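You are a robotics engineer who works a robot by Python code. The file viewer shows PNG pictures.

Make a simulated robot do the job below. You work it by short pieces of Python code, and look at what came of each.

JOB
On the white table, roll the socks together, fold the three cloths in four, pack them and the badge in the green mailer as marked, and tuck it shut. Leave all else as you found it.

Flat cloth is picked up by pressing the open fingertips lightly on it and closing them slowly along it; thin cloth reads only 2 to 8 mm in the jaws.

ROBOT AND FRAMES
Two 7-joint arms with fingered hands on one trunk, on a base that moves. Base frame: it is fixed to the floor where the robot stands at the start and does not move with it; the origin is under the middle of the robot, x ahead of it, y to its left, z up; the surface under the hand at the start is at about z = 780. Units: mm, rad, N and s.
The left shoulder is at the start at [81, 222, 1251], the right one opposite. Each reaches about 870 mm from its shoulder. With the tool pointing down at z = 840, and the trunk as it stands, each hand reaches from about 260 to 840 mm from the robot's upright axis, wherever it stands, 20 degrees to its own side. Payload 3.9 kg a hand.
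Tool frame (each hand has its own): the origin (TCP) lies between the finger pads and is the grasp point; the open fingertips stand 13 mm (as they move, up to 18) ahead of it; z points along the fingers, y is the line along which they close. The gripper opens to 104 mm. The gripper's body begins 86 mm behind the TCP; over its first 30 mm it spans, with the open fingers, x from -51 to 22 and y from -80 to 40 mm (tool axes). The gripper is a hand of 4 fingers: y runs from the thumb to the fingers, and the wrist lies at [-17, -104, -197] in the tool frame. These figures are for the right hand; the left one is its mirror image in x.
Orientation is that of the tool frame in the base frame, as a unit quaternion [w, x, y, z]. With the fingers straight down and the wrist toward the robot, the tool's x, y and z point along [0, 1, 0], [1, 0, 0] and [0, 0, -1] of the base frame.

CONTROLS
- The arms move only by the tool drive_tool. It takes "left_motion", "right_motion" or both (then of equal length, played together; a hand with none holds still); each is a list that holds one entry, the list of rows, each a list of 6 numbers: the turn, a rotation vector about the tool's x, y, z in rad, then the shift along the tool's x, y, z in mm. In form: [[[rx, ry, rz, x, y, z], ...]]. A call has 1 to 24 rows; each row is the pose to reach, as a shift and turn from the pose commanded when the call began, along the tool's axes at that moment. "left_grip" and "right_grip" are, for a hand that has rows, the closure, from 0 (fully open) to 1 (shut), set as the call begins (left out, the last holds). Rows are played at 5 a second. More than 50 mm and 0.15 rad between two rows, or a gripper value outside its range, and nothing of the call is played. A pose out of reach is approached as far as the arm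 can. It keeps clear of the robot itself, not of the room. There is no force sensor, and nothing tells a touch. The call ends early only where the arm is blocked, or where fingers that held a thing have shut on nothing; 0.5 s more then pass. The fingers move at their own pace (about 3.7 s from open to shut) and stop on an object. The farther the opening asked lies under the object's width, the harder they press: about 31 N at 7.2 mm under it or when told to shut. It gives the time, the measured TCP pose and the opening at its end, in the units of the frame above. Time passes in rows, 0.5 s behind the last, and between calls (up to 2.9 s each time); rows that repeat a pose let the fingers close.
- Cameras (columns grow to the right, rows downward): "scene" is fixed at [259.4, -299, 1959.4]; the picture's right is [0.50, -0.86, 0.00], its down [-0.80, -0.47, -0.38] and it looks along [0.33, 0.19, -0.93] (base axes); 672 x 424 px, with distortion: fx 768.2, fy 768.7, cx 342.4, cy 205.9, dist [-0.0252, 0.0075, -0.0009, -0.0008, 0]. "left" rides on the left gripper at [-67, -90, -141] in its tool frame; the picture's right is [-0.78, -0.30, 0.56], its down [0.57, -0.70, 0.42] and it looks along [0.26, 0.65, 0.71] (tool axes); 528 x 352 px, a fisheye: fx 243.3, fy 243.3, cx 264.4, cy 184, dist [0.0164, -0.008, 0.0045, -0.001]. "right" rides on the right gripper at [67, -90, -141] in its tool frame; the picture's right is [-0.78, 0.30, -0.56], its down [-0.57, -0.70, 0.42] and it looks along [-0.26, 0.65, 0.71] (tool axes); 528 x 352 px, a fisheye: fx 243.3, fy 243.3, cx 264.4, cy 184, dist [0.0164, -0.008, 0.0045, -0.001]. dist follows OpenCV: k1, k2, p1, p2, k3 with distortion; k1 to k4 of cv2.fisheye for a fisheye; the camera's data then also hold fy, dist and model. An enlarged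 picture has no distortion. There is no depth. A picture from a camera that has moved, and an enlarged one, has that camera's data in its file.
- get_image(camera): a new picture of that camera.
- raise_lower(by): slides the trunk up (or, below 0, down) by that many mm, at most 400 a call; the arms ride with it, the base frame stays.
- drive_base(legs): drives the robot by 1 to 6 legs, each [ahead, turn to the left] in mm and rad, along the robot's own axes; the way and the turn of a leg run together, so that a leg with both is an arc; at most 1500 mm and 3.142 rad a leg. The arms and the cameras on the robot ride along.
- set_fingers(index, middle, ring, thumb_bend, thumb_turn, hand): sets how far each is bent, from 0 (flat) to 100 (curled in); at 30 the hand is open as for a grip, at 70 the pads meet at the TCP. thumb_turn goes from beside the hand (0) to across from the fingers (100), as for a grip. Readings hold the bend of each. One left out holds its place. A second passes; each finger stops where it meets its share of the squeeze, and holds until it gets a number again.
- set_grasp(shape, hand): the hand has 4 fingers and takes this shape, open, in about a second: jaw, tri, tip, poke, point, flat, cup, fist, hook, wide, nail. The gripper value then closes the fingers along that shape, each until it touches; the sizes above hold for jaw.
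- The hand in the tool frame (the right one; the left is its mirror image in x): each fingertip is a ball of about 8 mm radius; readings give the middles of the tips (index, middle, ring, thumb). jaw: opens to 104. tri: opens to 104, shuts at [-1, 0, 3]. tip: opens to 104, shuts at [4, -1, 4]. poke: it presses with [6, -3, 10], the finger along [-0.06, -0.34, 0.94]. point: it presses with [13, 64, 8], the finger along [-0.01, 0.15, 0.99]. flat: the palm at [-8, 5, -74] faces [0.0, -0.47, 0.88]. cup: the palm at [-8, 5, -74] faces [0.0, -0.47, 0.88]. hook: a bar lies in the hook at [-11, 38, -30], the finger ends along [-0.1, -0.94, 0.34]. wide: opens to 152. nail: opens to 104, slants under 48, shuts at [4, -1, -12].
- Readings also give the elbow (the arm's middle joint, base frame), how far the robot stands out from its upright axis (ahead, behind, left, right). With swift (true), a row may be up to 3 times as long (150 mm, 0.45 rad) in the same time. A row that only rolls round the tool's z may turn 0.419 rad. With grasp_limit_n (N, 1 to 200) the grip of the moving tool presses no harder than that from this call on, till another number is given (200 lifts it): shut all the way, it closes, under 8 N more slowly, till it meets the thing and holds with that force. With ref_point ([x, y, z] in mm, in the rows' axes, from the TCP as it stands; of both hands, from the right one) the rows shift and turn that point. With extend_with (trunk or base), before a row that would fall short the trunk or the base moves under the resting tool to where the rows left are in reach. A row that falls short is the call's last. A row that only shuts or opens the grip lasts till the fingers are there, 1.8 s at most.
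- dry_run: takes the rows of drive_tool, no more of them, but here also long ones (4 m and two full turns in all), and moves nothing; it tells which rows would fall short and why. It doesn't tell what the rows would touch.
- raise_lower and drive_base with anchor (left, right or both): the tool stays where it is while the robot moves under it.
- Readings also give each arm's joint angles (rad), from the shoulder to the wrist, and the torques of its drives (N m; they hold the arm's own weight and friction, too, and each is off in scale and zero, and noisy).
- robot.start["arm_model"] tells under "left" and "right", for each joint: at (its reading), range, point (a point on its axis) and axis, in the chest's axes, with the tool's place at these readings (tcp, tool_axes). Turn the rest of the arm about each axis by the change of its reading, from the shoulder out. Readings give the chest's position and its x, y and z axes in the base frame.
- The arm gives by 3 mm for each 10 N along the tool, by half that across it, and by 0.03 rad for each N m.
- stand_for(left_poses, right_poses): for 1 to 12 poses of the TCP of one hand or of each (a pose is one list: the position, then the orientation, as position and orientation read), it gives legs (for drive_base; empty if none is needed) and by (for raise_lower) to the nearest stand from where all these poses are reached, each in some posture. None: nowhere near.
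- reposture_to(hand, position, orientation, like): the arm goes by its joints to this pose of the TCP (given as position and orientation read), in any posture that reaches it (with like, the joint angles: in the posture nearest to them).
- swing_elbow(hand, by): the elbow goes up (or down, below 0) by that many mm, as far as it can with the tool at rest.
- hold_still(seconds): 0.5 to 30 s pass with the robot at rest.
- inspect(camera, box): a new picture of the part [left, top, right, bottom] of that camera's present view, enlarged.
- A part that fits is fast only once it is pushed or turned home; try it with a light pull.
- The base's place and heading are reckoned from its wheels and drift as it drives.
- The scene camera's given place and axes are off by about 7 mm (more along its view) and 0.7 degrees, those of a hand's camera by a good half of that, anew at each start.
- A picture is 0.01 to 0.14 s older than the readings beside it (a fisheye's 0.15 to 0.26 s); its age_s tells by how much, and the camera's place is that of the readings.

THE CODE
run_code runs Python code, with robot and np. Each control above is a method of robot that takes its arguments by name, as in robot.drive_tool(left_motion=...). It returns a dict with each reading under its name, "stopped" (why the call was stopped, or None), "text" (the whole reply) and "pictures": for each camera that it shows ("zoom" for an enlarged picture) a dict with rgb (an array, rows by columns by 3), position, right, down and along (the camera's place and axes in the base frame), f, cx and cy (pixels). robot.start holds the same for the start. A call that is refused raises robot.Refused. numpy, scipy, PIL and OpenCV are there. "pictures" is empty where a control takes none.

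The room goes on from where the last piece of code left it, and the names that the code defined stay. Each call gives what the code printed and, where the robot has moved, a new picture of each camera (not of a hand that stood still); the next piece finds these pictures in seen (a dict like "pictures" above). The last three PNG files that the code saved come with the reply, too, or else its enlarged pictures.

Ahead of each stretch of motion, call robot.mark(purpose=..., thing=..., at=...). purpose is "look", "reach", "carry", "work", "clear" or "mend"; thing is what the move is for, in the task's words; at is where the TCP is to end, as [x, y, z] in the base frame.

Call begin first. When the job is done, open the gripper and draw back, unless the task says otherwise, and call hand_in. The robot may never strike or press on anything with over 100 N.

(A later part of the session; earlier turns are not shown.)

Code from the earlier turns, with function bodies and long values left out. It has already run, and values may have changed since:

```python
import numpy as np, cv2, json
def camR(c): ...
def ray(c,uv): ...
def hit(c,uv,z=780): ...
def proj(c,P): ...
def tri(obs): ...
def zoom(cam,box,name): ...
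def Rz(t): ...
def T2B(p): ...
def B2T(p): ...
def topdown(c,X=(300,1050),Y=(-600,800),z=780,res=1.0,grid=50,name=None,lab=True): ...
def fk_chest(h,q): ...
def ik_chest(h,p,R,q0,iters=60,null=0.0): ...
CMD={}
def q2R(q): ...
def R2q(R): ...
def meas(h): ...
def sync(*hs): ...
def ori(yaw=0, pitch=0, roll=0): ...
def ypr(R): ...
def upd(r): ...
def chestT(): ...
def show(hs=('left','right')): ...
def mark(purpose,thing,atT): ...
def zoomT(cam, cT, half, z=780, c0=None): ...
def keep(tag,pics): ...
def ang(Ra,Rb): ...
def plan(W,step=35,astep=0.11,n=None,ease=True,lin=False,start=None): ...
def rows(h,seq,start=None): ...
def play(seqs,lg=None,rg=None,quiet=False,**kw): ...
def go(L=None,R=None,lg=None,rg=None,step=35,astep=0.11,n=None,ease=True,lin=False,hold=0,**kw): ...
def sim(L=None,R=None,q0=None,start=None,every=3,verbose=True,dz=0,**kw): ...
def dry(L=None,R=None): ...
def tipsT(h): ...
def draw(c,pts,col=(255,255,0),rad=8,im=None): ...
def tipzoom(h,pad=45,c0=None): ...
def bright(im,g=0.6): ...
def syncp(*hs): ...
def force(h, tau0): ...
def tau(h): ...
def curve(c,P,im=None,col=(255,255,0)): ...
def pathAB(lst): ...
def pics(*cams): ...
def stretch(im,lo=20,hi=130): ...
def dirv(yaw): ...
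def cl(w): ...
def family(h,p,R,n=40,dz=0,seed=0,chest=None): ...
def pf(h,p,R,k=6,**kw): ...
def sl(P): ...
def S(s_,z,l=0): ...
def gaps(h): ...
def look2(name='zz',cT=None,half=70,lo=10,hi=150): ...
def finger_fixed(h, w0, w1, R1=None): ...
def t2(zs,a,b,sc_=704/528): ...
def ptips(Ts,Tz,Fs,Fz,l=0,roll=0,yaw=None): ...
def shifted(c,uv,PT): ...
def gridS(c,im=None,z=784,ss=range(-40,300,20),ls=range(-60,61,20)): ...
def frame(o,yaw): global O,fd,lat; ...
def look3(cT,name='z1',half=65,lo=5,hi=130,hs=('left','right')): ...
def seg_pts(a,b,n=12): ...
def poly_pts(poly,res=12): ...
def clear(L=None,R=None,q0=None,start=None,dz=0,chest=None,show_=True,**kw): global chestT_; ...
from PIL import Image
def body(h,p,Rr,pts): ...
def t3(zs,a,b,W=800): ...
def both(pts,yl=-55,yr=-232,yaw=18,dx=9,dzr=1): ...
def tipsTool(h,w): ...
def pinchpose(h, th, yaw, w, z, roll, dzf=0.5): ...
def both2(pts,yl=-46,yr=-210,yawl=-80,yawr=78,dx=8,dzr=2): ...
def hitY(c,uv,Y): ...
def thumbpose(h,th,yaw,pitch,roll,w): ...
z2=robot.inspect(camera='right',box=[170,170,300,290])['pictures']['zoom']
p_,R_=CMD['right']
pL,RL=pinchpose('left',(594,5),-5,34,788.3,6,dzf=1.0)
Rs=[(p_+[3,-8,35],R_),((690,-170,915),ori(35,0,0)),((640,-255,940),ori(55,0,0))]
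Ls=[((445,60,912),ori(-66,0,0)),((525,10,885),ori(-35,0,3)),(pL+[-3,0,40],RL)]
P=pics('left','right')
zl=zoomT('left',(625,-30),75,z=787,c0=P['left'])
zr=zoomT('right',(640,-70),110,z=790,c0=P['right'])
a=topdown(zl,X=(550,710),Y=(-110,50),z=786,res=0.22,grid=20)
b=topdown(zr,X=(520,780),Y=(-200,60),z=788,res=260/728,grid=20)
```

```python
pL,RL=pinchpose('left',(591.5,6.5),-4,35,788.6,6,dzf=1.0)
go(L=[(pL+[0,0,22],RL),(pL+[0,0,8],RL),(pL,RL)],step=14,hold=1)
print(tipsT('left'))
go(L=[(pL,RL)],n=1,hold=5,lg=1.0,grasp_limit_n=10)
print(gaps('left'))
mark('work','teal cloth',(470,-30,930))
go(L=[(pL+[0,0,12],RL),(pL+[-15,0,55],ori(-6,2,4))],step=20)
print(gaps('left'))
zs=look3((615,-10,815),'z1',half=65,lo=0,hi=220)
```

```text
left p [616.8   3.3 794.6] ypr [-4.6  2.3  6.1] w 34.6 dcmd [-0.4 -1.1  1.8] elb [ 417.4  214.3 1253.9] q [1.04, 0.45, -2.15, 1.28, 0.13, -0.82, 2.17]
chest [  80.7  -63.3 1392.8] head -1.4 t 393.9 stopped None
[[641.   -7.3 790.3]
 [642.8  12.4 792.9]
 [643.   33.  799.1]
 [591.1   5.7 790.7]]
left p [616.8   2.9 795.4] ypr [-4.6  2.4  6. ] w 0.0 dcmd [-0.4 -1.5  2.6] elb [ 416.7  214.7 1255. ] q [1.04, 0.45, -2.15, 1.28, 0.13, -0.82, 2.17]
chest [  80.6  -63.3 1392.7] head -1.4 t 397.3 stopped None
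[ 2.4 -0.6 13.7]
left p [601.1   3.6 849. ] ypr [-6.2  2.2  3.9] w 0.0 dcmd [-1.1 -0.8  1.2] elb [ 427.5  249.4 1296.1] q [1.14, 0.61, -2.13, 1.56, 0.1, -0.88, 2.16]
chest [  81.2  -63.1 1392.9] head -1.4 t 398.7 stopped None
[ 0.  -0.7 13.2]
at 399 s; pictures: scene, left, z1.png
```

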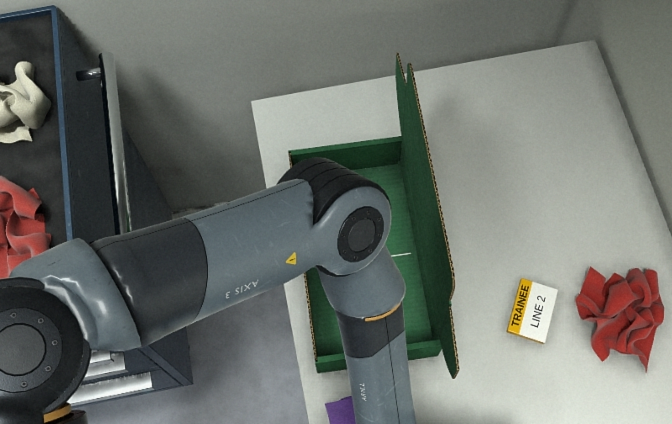

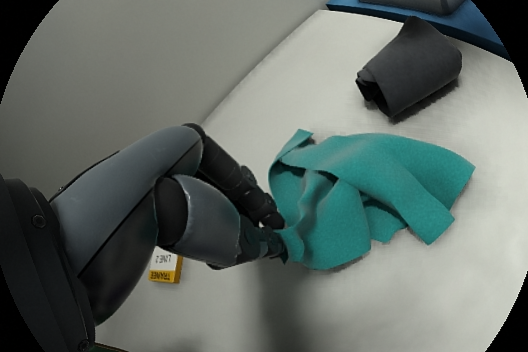

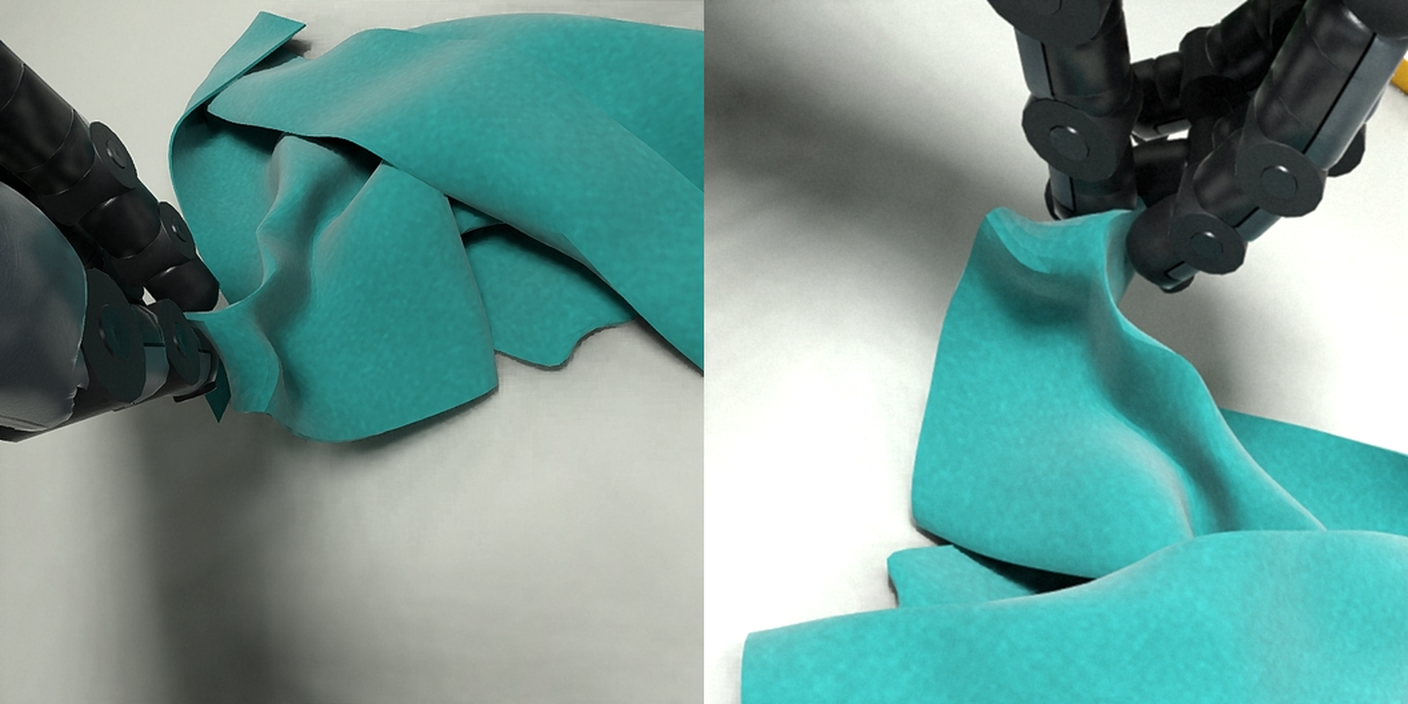

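```python
Ls=[((520,-5,875),ori(-10,1,2)),((430,-18,885),ori(-18,0,0))]
clear(L=Ls)
go(L=Ls,step=24)
P=pics('left','right')
zl=zoomT('left',(570,-70),110,z=790,c0=P['left']); zr=zoomT('right',(570,-70),110,z=800,c0=P['right'])
Image.fromarray(np.hstack([bright(zl['rgb'],0.7),bright(zr['rgb'],0.8)])).resize((1600,800),Image.LANCZOS).save('z1.png'); zs=[zl,zr]
a=topdown(zl,X=(420,740),Y=(-220,80),z=787,res=0.4,grid=20); b=topdown(zr,X=(420,740),Y=(-220,80),z=789,res=0.4,grid=20)
Image.fromarray(np.hstack([a,b])).save('td.png')
```

```text
left n 7 ikerr 0.0 margin 0.31 (3, 6) {'lid': (63, 'wrist', 0), 'walls': (153, 'fing', 1), 'cab': (343, 'fore1', 6)} q [1.1, 0.74, -2.25, 2.03, -0.18, -1.1, 2.2] elb [ 412.   287.3 1301.4]
arms (186, 'cam', 'fing', 0)
left p [428.7 -18.3 886.3] ypr [-18.4   0.3  -0.1] w 0.0 dcmd [-1.3 -0.3  1.3] elb [ 401.9  297.6 1293.1] q [1.05, 0.77, -2.21, 2.04, -0.2, -1.1, 2.15]
chest [  81.3  -63.3 1392.3] head -1.4 t 400.9 stopped None
at 401 s; pictures: scene, left, z1.png, td.png
```

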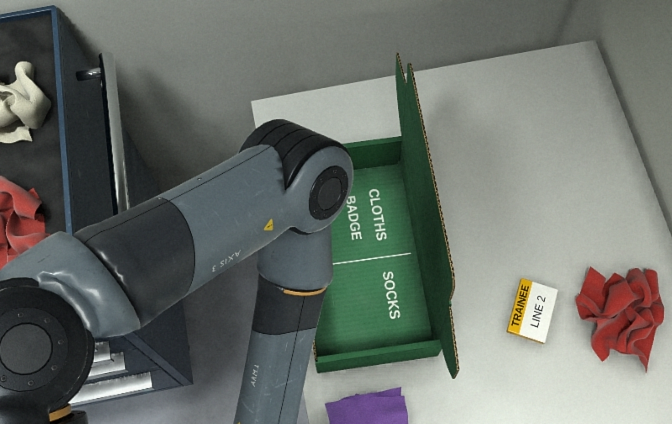

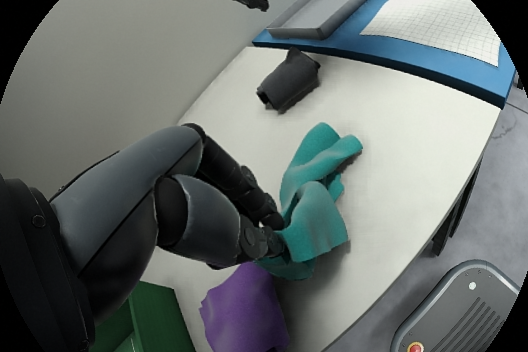

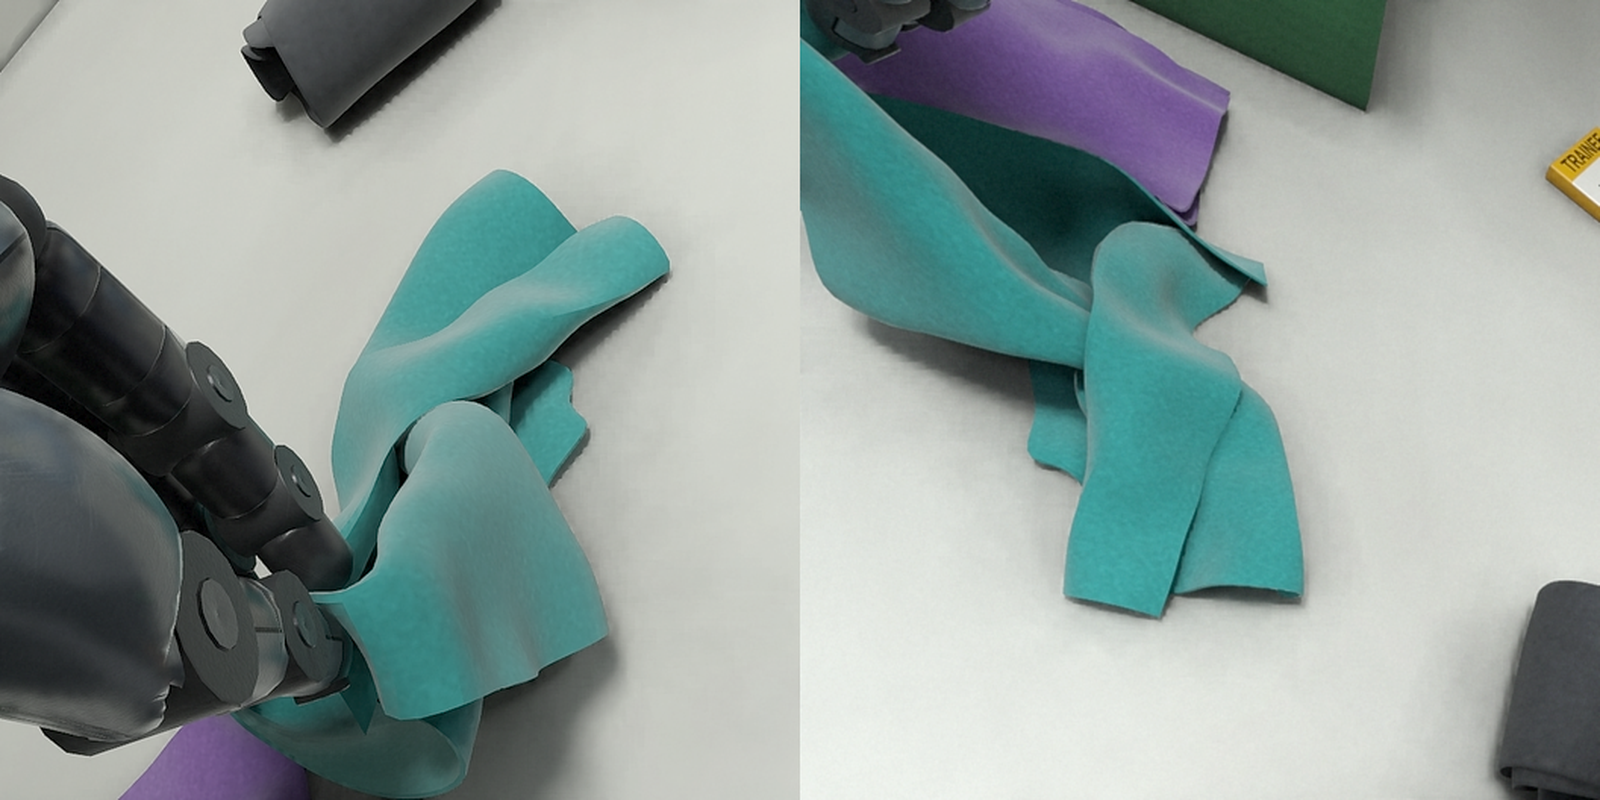

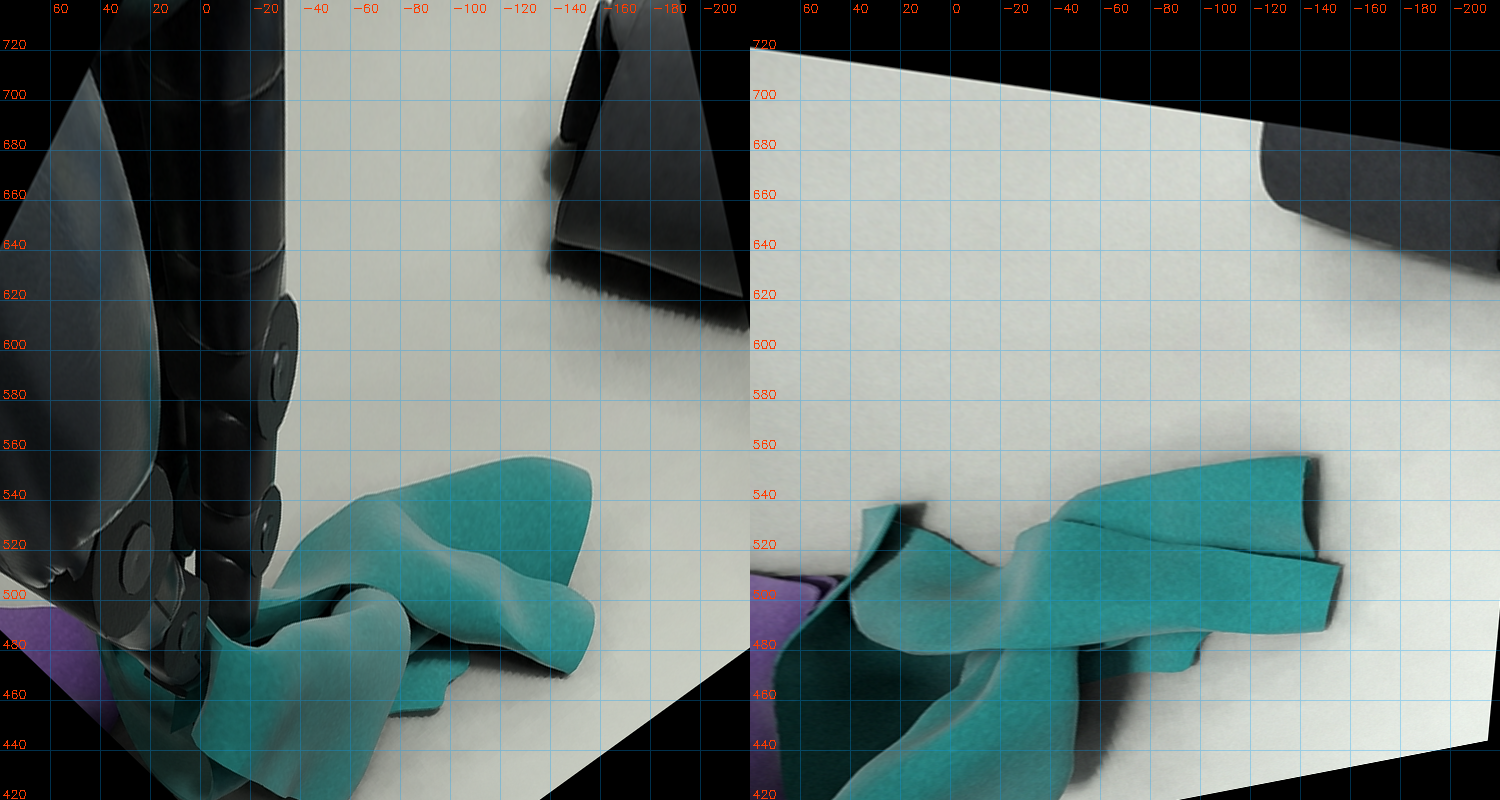

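```python
Ls=[((455,-35,980),ori(-28,0,0)),((505,-85,1080),ori(-42,0,0)),((530,-105,1150),ori(-50,0,0))]
Rs=[((625,-280,940),ori(58,0,0)),((600,-320,940),ori(62,0,0)),((590,-335,940),ori(65,0,0))]
clear(L=Ls,R=Rs)
go(L=Ls,R=Rs,step=32,hold=2)
P=pics('left','right')
zl=zoomT('left',(520,-110),110,z=950,c0=P['left']); zr=zoomT('right',(520,-105),190,z=960,c0=P['right'])
Image.fromarray(np.hstack([bright(zl['rgb'],0.7),bright(zr['rgb'],0.7)])).resize((1600,800),Image.LANCZOS).save('z1.png'); zs=[zl,zr]
```

```text
left n 10 ikerr 0.0 margin 0.19 (4, 5) {'lid': (125, 'elbow', 0), 'walls': (180, 'fing', 0), 'cab': (346, 'fore1', 0)} q [1.95, 0.96, -2.13, 2.3, 0.65, -0.5, 1.46] elb [ 410.5  273.  1537.1]
right n 10 ikerr 0.1 margin 0.79 (4, 6) {'lid': (352, 'fing', 0), 'walls': (436, 'fing', 0), 'cab': (756, 'cam', 0)} q [0.85, 1.27, -1.38, 1.71, 1.95, -0.51, -0.94] elb [ 299.3 -537.2 1350.2]
arms (200, 'fing', 'fing', 6)
left p [ 528.2 -105.  1151. ] ypr [-50.4  -0.1  -0. ] w 0.0 dcmd [-1.8  0.   1. ] elb [ 409.1  272.4 1540. ] q [1.96, 0.96, -2.14, 2.31, 0.65, -0.5, 1.47]
right p [ 589.5 -334.6  939.9] ypr [65.   0.1 -0.1] w 33.7 dcmd [-0.5  0.4 -0.1] elb [ 298.8 -537.5 1351.1] q [0.85, 1.27, -1.39, 1.72, 1.95, -0.5, -0.94]
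chest [  81.4  -63.3 1392.6] head -1.4 t 403.8 stopped None
at 405 s; pictures: scene, right, left, z1.png
```

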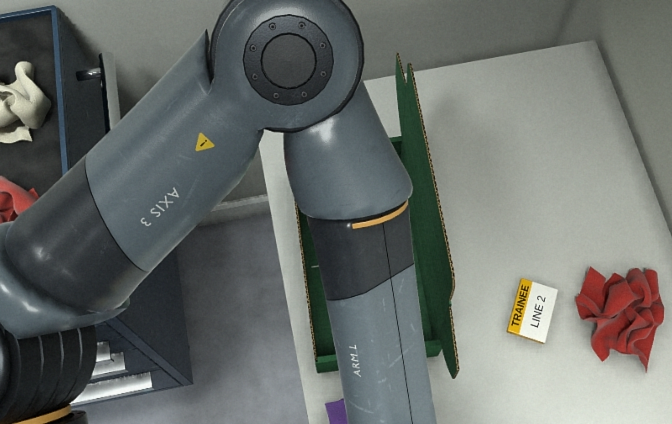

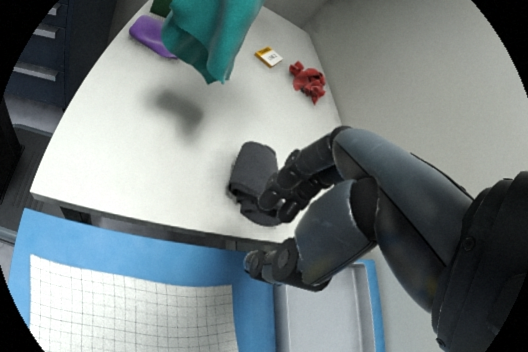

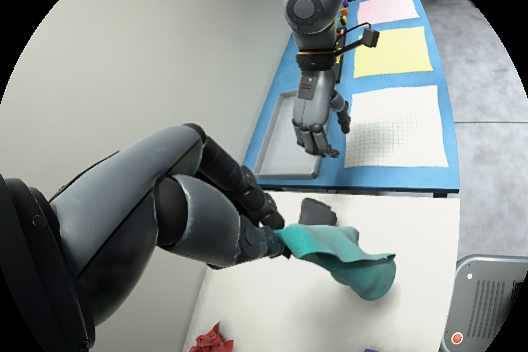

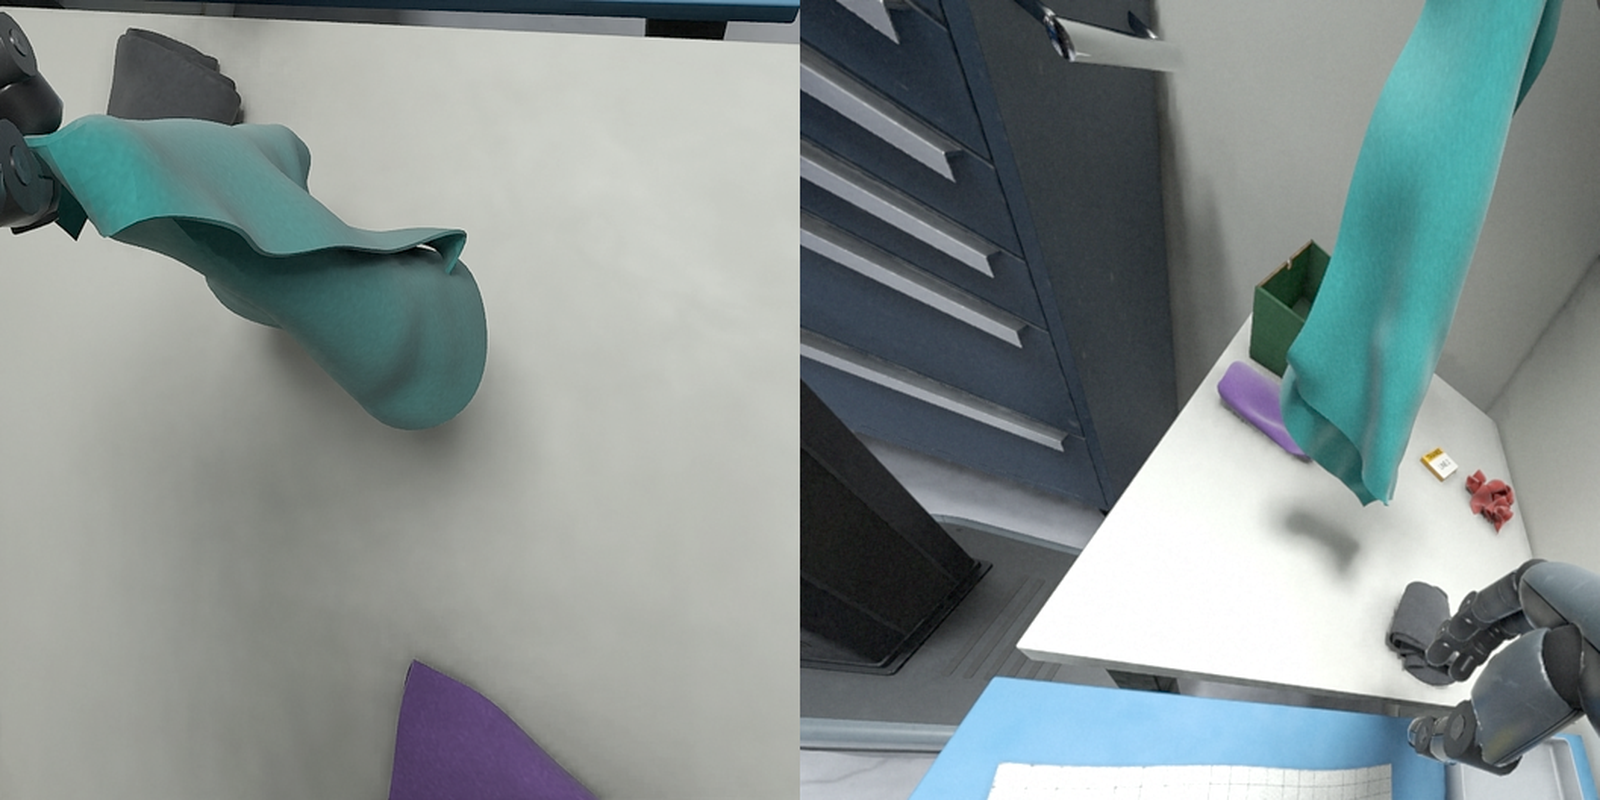

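```python
print(t3(zs,(465,232),(1290,352)))
zr2=zoomT('right',(500,-105),65,z=925,c0=P['right']); zl2=zoomT('left',(490,-100),55,z=930,c0=P['left'])
Image.fromarray(np.hstack([bright(zl2['rgb'],0.7),bright(zr2['rgb'],0.7)])).resize((1600,800),Image.LANCZOS).save('z2.png'); zs2=[zl2,zr2]
for uv in [(1290,352),(1283,410),(1368,503),(1388,503),(1300,400)]: print(uv,hitY(zr,(np.array(uv)-[800,0])/(800/528),-115))
```

```text
(array([ 465.1, -133.4,  969.7]), [6.1, 6.1])
(1290, 352) [ 469.8 -115.   962.7]
(1283, 410) [ 472.6 -115.   922.9]
(1368, 503) [ 562.9 -115.   878.7]
(1388, 503) [ 580.7 -115.   889.6]
(1300, 400) [ 482.1 -115.   937. ]
at 408 s; pictures: z2.png
```

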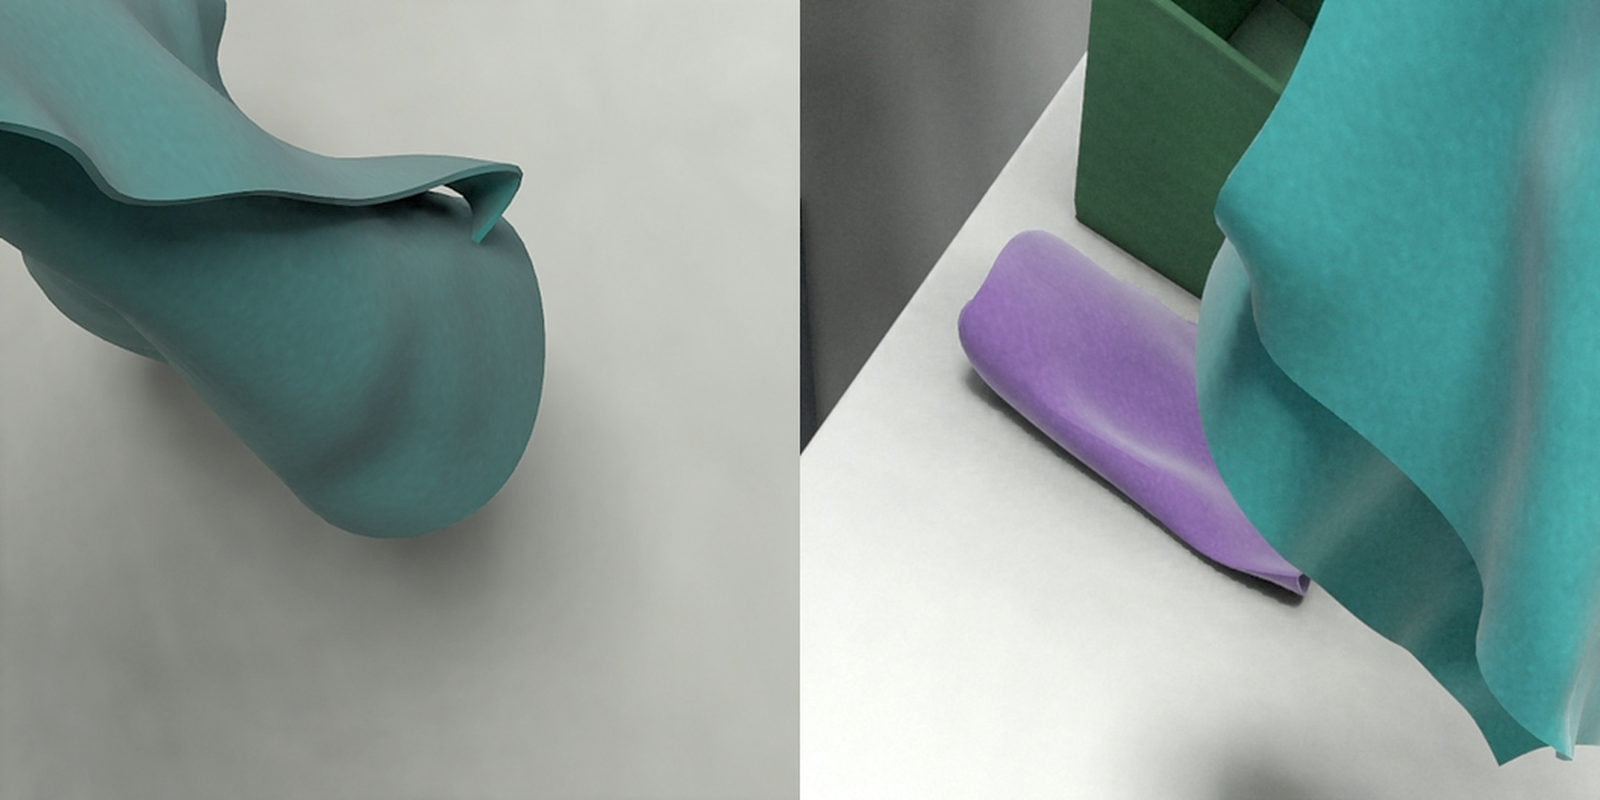

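```python
Ls1=[((512,-175,1125),ori(-52,0,0)),((497,-228,1080),ori(-52,0,0))]
Ls2=[((497,-200,1045),ori(-52,0,0)),((497,-158,1000),ori(-52,0,0)),((496,-110,935),ori(-50,0,0)),((494,-62,865),ori(-48,0,0)),((492,-28,815),ori(-45,0,0))]
q=clear(L=Ls1); clear(L=Ls2,q0=q,start={'left':(np.array(Ls1[-1][0],float),Ls1[-1][1]),'right':CMD['right']})
mark('work','teal cloth',Ls2[-1][0])
go(L=Ls1,step=30,quiet=True)
go(L=Ls2,step=24)
P=pics('left','right')
zl=zoomT('left',(490,-160),100,z=790,c0=P['left']); zr=zoomT('right',(500,-170),100,z=795,c0=P['right'])
Image.fromarray(np.hstack([bright(zl['rgb'],0.7),bright(zr['rgb'],0.8)])).resize((1600,800),Image.LANCZOS).save('z1.png'); zs=[zl,zr]
a=topdown(zl,X=(370,630),Y=(-310,-10),z=787,res=0.4,grid=20); b=topdown(zr,X=(370,630),Y=(-310,-10),z=789,res=0.4,grid=20)
Image.fromarray(np.hstack([a,b])).save('td.png')
```

```text
left n 6 ikerr 0.0 margin 0.23 (4, 0) {'lid': (259, 'elbow', 5), 'walls': (402, 'thumb', 0), 'cab': (477, 'upper', 5)} q [1.76, 0.5, -2.0, 2.02, 0.57, -0.66, 1.65] elb [ 462.7  158.8 1466.3]
arms (93, 'fing', 'cam', 5)
left n 11 ikerr 0.0 margin 0.44 (3, 5) {'lid': (78, 'fore1', 8), 'walls': (141, 'wrist', 10), 'cab': (314, 'elbow', 10)} q [0.9, 0.73, -2.02, 1.57, -0.4, -0.46, 1.85] elb [ 383.1  296.  1257.4]
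arms (100, 'fing', 'cam', 0)
left p [491.  -27.9 814.9] ypr [-45.1   0.1   0. ] w 0.0 dcmd [-1.   0.1 -0.1] elb [ 382.1  296.1 1256.9] q [0.9, 0.74, -2.02, 1.58, -0.41, -0.46, 1.85]
chest [  81.1  -63.4 1392.7] head -1.4 t 413.1 stopped None
at 413 s; pictures: scene, left, z1.png, td.png
```

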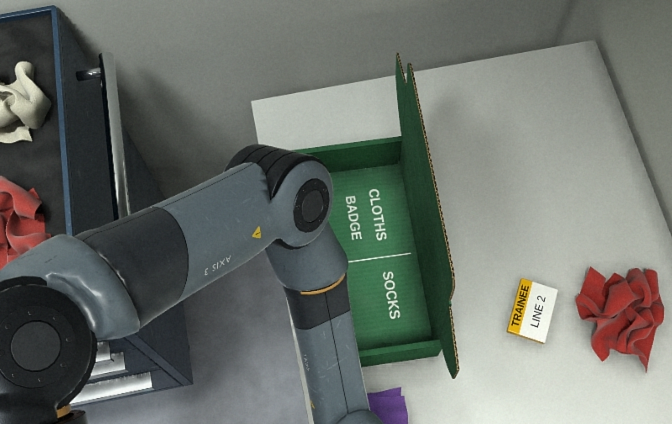

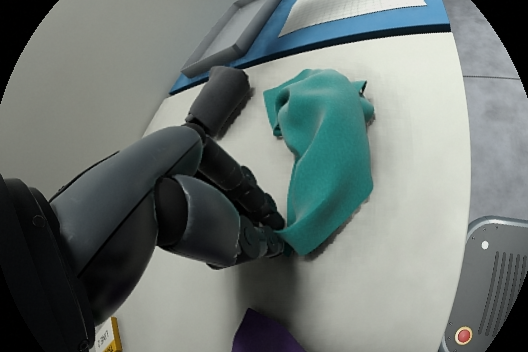

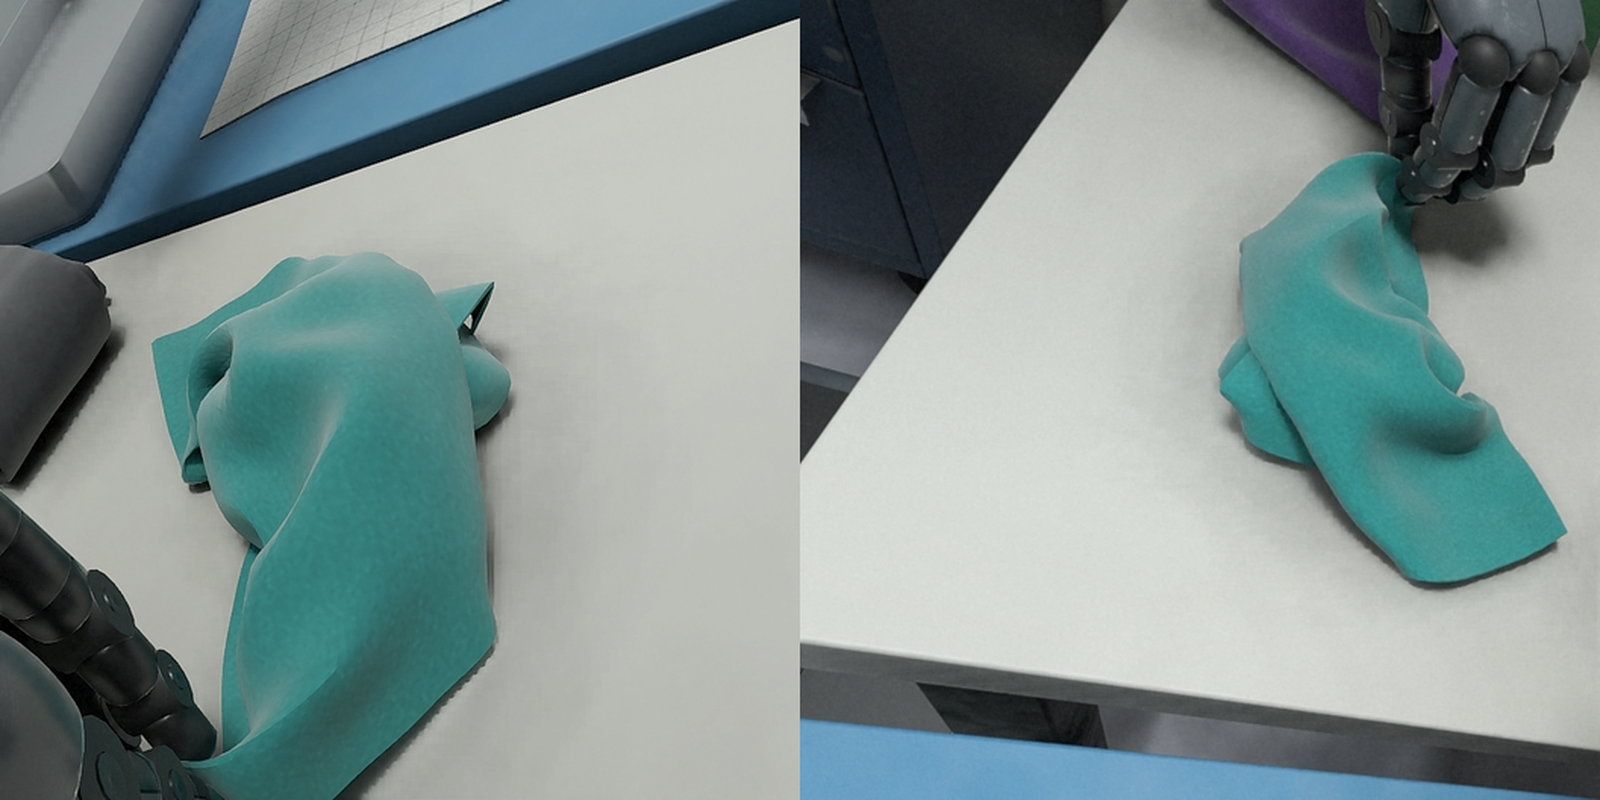

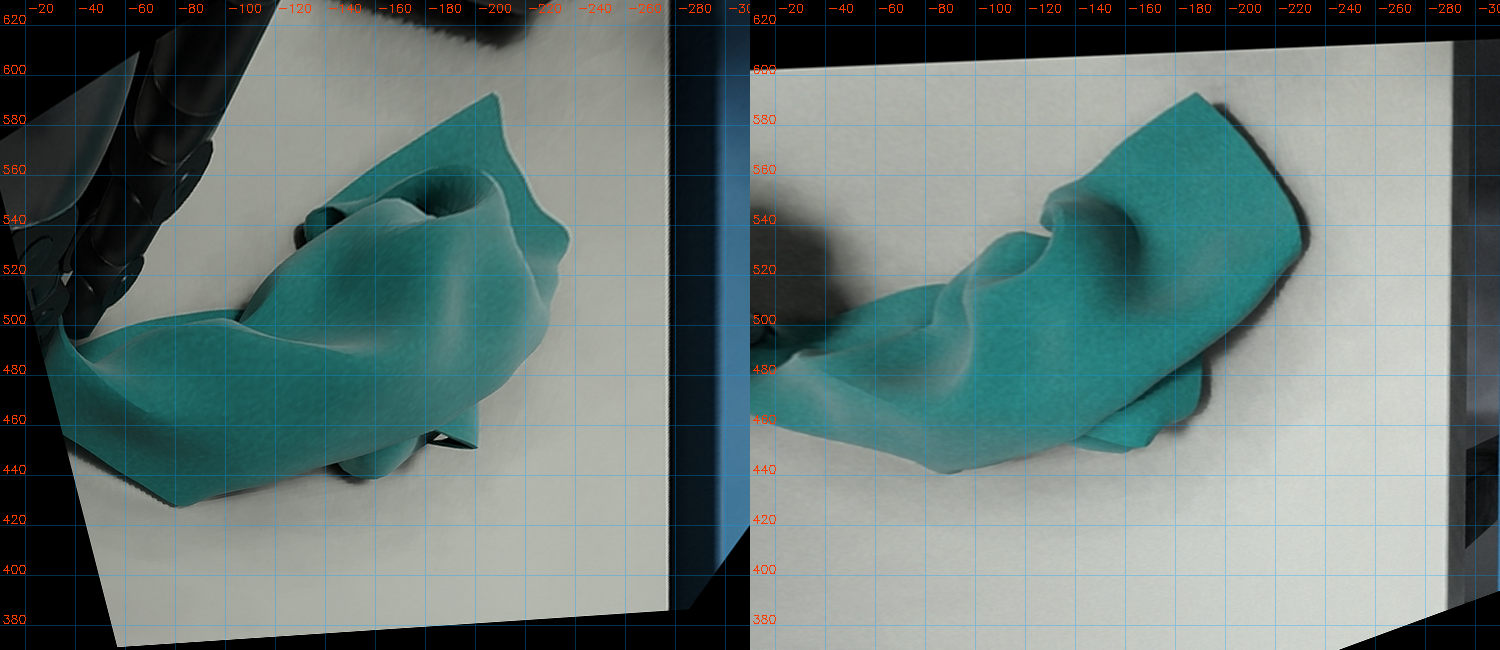

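```python
pR,RR=pinchpose('right',(568,-203),102,35,790.2,-4,dzf=0.8)
print(pR,tipsTool('right',35)@RR.T+pR)
Rs=[(pR+[5,-45,95],ori(88,0,-2)),(pR+[0,0,32],RR)]
clear(R=Rs+[(pR,RR)])
mark('reach','teal cloth',pR)
go(R=Rs,step=30)
P=pics('right')
zr=zoomT('right',(555,-185),55,z=788,c0=P['right'])
a=topdown(zr,X=(490,620),Y=(-250,-120),z=787,res=0.18,grid=10,name='td'); print(tipsT('right'))
```

```text
[ 562.4 -177.8  794.2] [[ 548.7 -155.   791. ]
 [ 568.6 -150.3  791.5]
 [ 588.6 -147.3  796.8]
 [ 568.  -203.   790.2]]
right n 8 ikerr 0.0 margin 0.78 (4, 1) {'lid': (271, 'fing', 5), 'walls': (324, 'fing', 6), 'cab': (646, 'fing', 6)} q [0.76, 0.61, -1.36, 1.15, 1.94, -0.74, -1.62] elb [ 357.2 -409.3 1223.6]
arms (66, 'fing', 'fing', 6)
right p [ 562.  -177.4  826.5] ypr [101.8   1.7  -3.8] w 33.7 dcmd [-0.4  0.4  0.3] elb [ 359.7 -432.7 1244.9] q [0.8, 0.71, -1.39, 1.32, 1.92, -0.72, -1.5]
chest [  80.9  -63.5 1392.1] head -1.4 t 415.3 stopped None
[[ 547.9 -154.3  822.7]
 [ 567.9 -151.1  823.6]
 [ 588.8 -146.5  828.1]
 [ 567.  -202.6  823. ]]
at 415 s; pictures: scene, right, td.png
```

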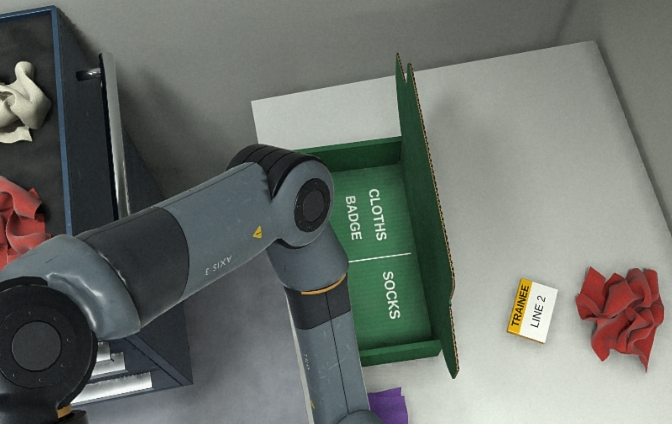

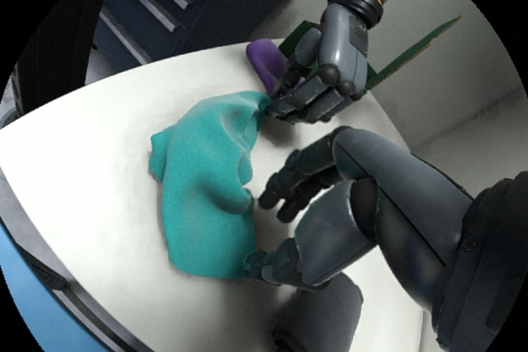

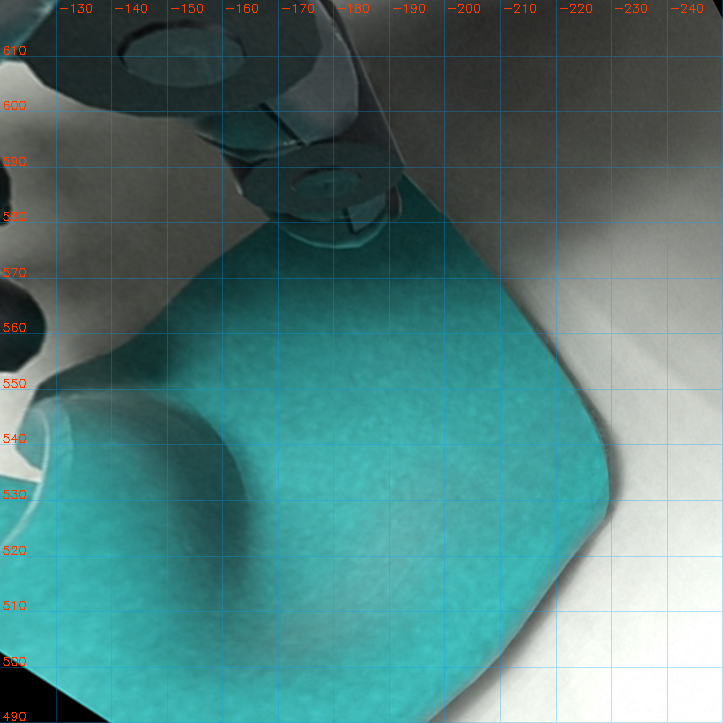

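```python
pR,RR=pinchpose('right',(565,-201),102,35,789.6,-4,dzf=0.8)
go(R=[(pR+[0,0,10],RR),(pR,RR)],step=14,ease=False,hold=1)
print(tipsT('right'))
go(R=[(pR,RR)],n=1,hold=5,rg=1.0,grasp_limit_n=10)
print(gaps('right'))
mark('work','teal cloth',(520,-280,960))
go(R=[(pR+[0,0,12],RR),(pR+[-12,-20,60],ori(92,1,-2))],step=20)
print(gaps('right'))
zs=look3((530,-160,815),'z1',half=90,lo=0,hi=220)
```

```text
right p [ 559.8 -175.6  796.8] ypr [101.7   1.4  -3.9] w 34.5 dcmd [0.4 0.2 3.2] elb [ 356.3 -412.4 1225. ] q [0.76, 0.62, -1.36, 1.18, 1.92, -0.73, -1.58]
chest [  80.1  -63.3 1392.2] head -1.4 t 416.4 stopped None
[[ 545.7 -152.5  792.8]
 [ 565.7 -149.3  793.8]
 [ 586.6 -144.8  798.3]
 [ 564.8 -200.7  793.4]]
right p [ 560.3 -174.6  797.3] ypr [101.7   1.7  -4. ] w 0.0 dcmd [0.9 1.2 3.7] elb [ 356.3 -412.3 1223.9] q [0.76, 0.62, -1.36, 1.18, 1.92, -0.74, -1.58]
chest [  80.2  -63.1 1392.1] head -1.4 t 419.5 stopped None
[ 3.4  2.2 13.5]
right p [ 547.1 -195.6  853.8] ypr [92.1  1.2 -2.1] w 0.0 dcmd [-0.3  0.2  0.2] elb [ 347.  -471.2 1274.1] q [0.83, 0.89, -1.46, 1.56, 1.84, -0.57, -1.21]
chest [  81.2  -62.9 1392.1] head -1.4 t 421.0 stopped None
[ 3.4  2.2 13.5]
at 421 s; pictures: scene, right, z1.png
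```

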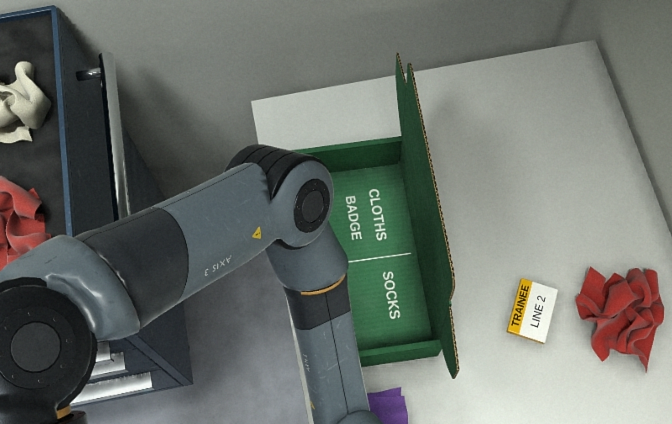

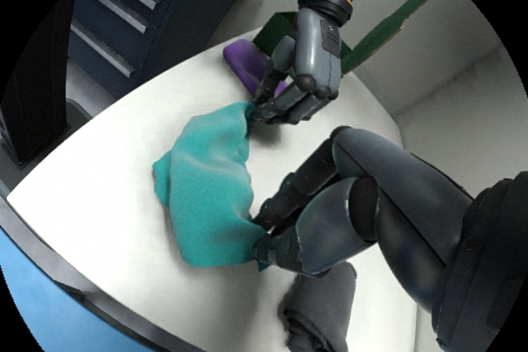

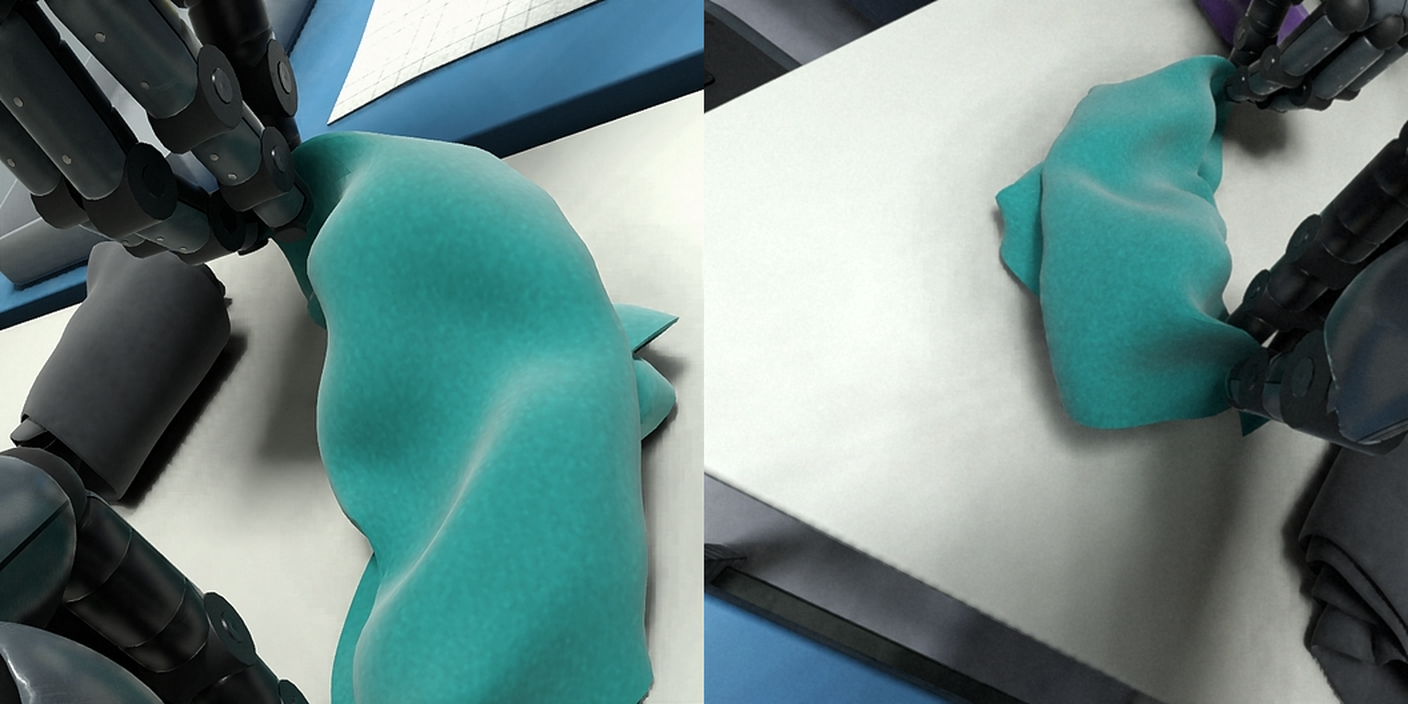

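```python
Ls=[((520,-48,885),ori(-55,0,0)),((585,-68,965),ori(-68,0,0))]; Rs=[((535,-232,905),ori(60,0,0)),((515,-268,967),ori(20,0,0))]
clear(L=Ls,R=Rs,astep=0.13)
go(L=Ls,R=Rs,step=28,astep=0.13)
zs=look3((550,-170,880),'z1',half=110,lo=0,hi=220)
```

```text
left n 11 ikerr 0.2 margin 0.39 (3, 10) {'lid': (65, 'fore1', 3), 'walls': (147, 'wrist', 0), 'cab': (323, 'elbow', 0)} q [1.46, 0.76, -2.18, 1.64, -0.14, -0.0, 1.69] elb [ 445.9  261.7 1397.6]
right n 11 ikerr 0.1 margin 0.32 (4, 10) {'lid': (289, 'fing', 0), 'walls': (354, 'fing', 0), 'cab': (647, 'cam', 10)} q [0.14, 1.22, -0.96, 2.2, 0.2, -0.75, 0.98] elb [ 187.  -550.9 1275.6]
arms (84, 'fing', 'fing', 0)
left p [583.1 -68.3 965.9] ypr [-68.1   0.2  -0.1] w 0.0 dcmd [-1.9 -0.3  0.9] elb [ 445.1  263.1 1398. ] q [1.46, 0.77, -2.18, 1.65, -0.14, -0.0, 1.68]
right p [ 514.6 -267.4  967.1] ypr [19.9  0.1  0.1] w 0.0 dcmd [-0.4  0.6  0.1] elb [ 184.  -550.  1271.9] q [0.13, 1.21, -0.94, 2.2, 0.2, -0.75, 0.97]
chest [  81.2  -63.  1391.9] head -1.4 t 423.7 stopped None
at 424 s; pictures: scene, right, left, z1.png
```

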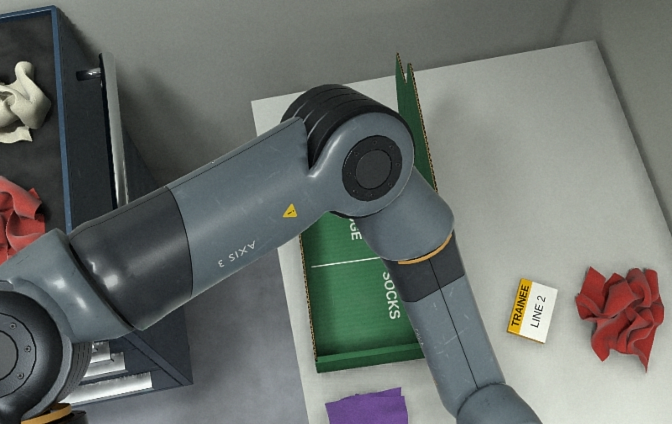

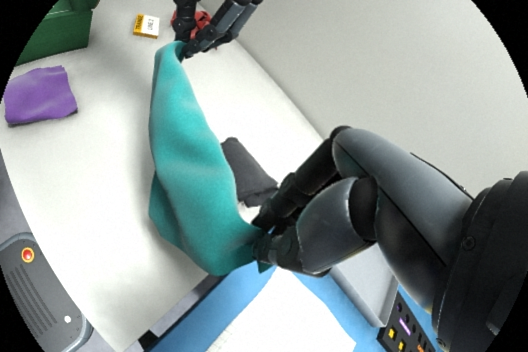

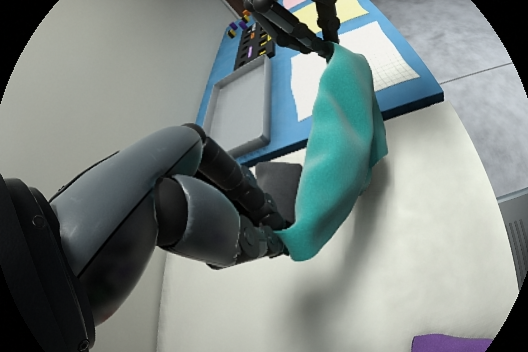

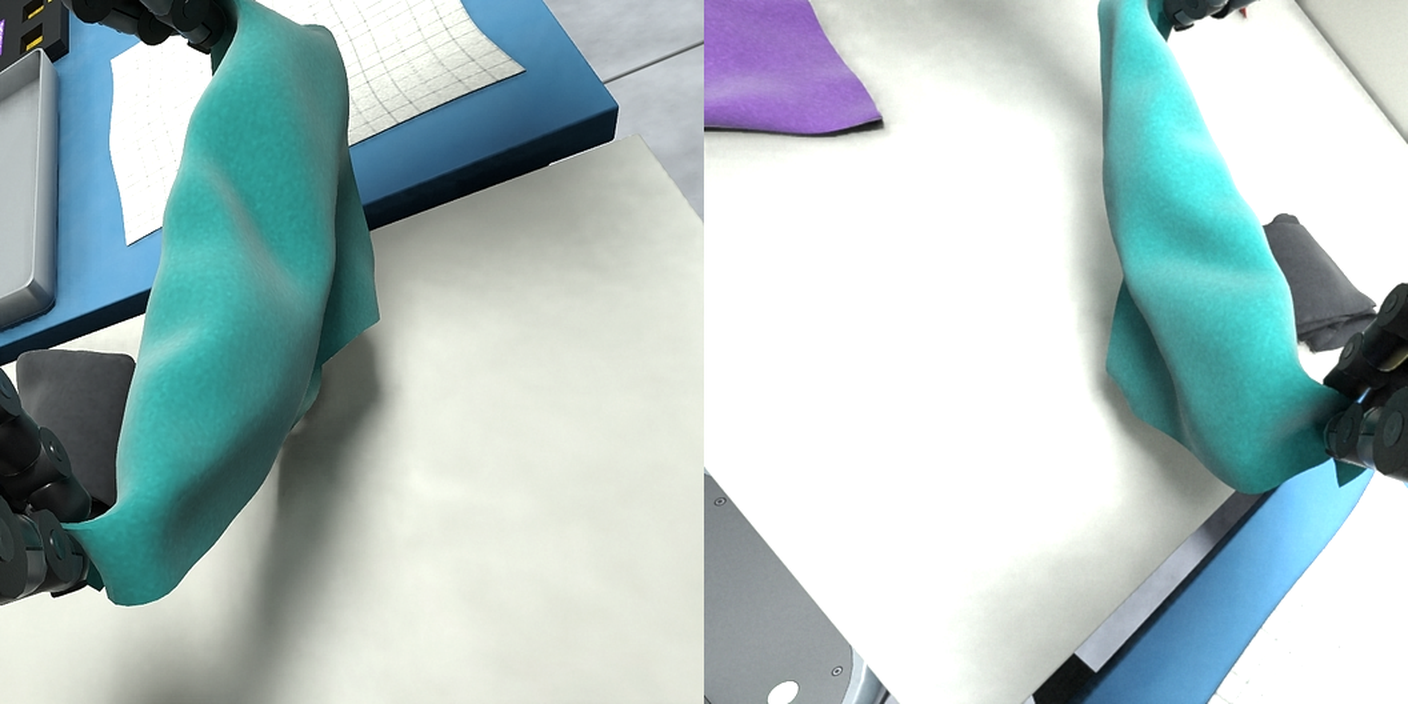

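```python
print(t2(zs,(378,320),(1107,370)))
go(L=[((592,-58,972),ori(-70,0,0))],R=[((508,-284,974),ori(12,0,0))],step=10)
P=pics('left','right')
zl=zoomT('left',(540,-170),90,z=860,c0=P['left']); zr=zoomT('right',(540,-170),90,z=860,c0=P['right'])
Image.fromarray(np.hstack([bright(zl['rgb'],0.7),bright(zr['rgb'],0.8)])).resize((1600,800),Image.LANCZOS).save('z1.png'); zs=[zl,zr]
```

```text
(array([ 488.9, -185.8,  843.9]), [6.3, 6.3])
left p [590.2 -59.2 973.2] ypr [-70.2   0.1  -0.1] w 0.0 dcmd [-1.8 -1.2  1.2] elb [ 443.3  268.9 1402.1] q [1.47, 0.79, -2.17, 1.63, -0.15, 0.06, 1.66]
right p [ 507.7 -284.4  974.3] ypr [11.8 -0.1 -0.1] w 0.0 dcmd [-0.3 -0.4  0.3] elb [ 167.8 -551.5 1272.1] q [0.04, 1.22, -0.87, 2.24, 0.13, -0.83, 1.09]
chest [  81.   -63.  1391.9] head -1.4 t 425.2 stopped None
at 426 s; pictures: scene, right, left, z1.png
```

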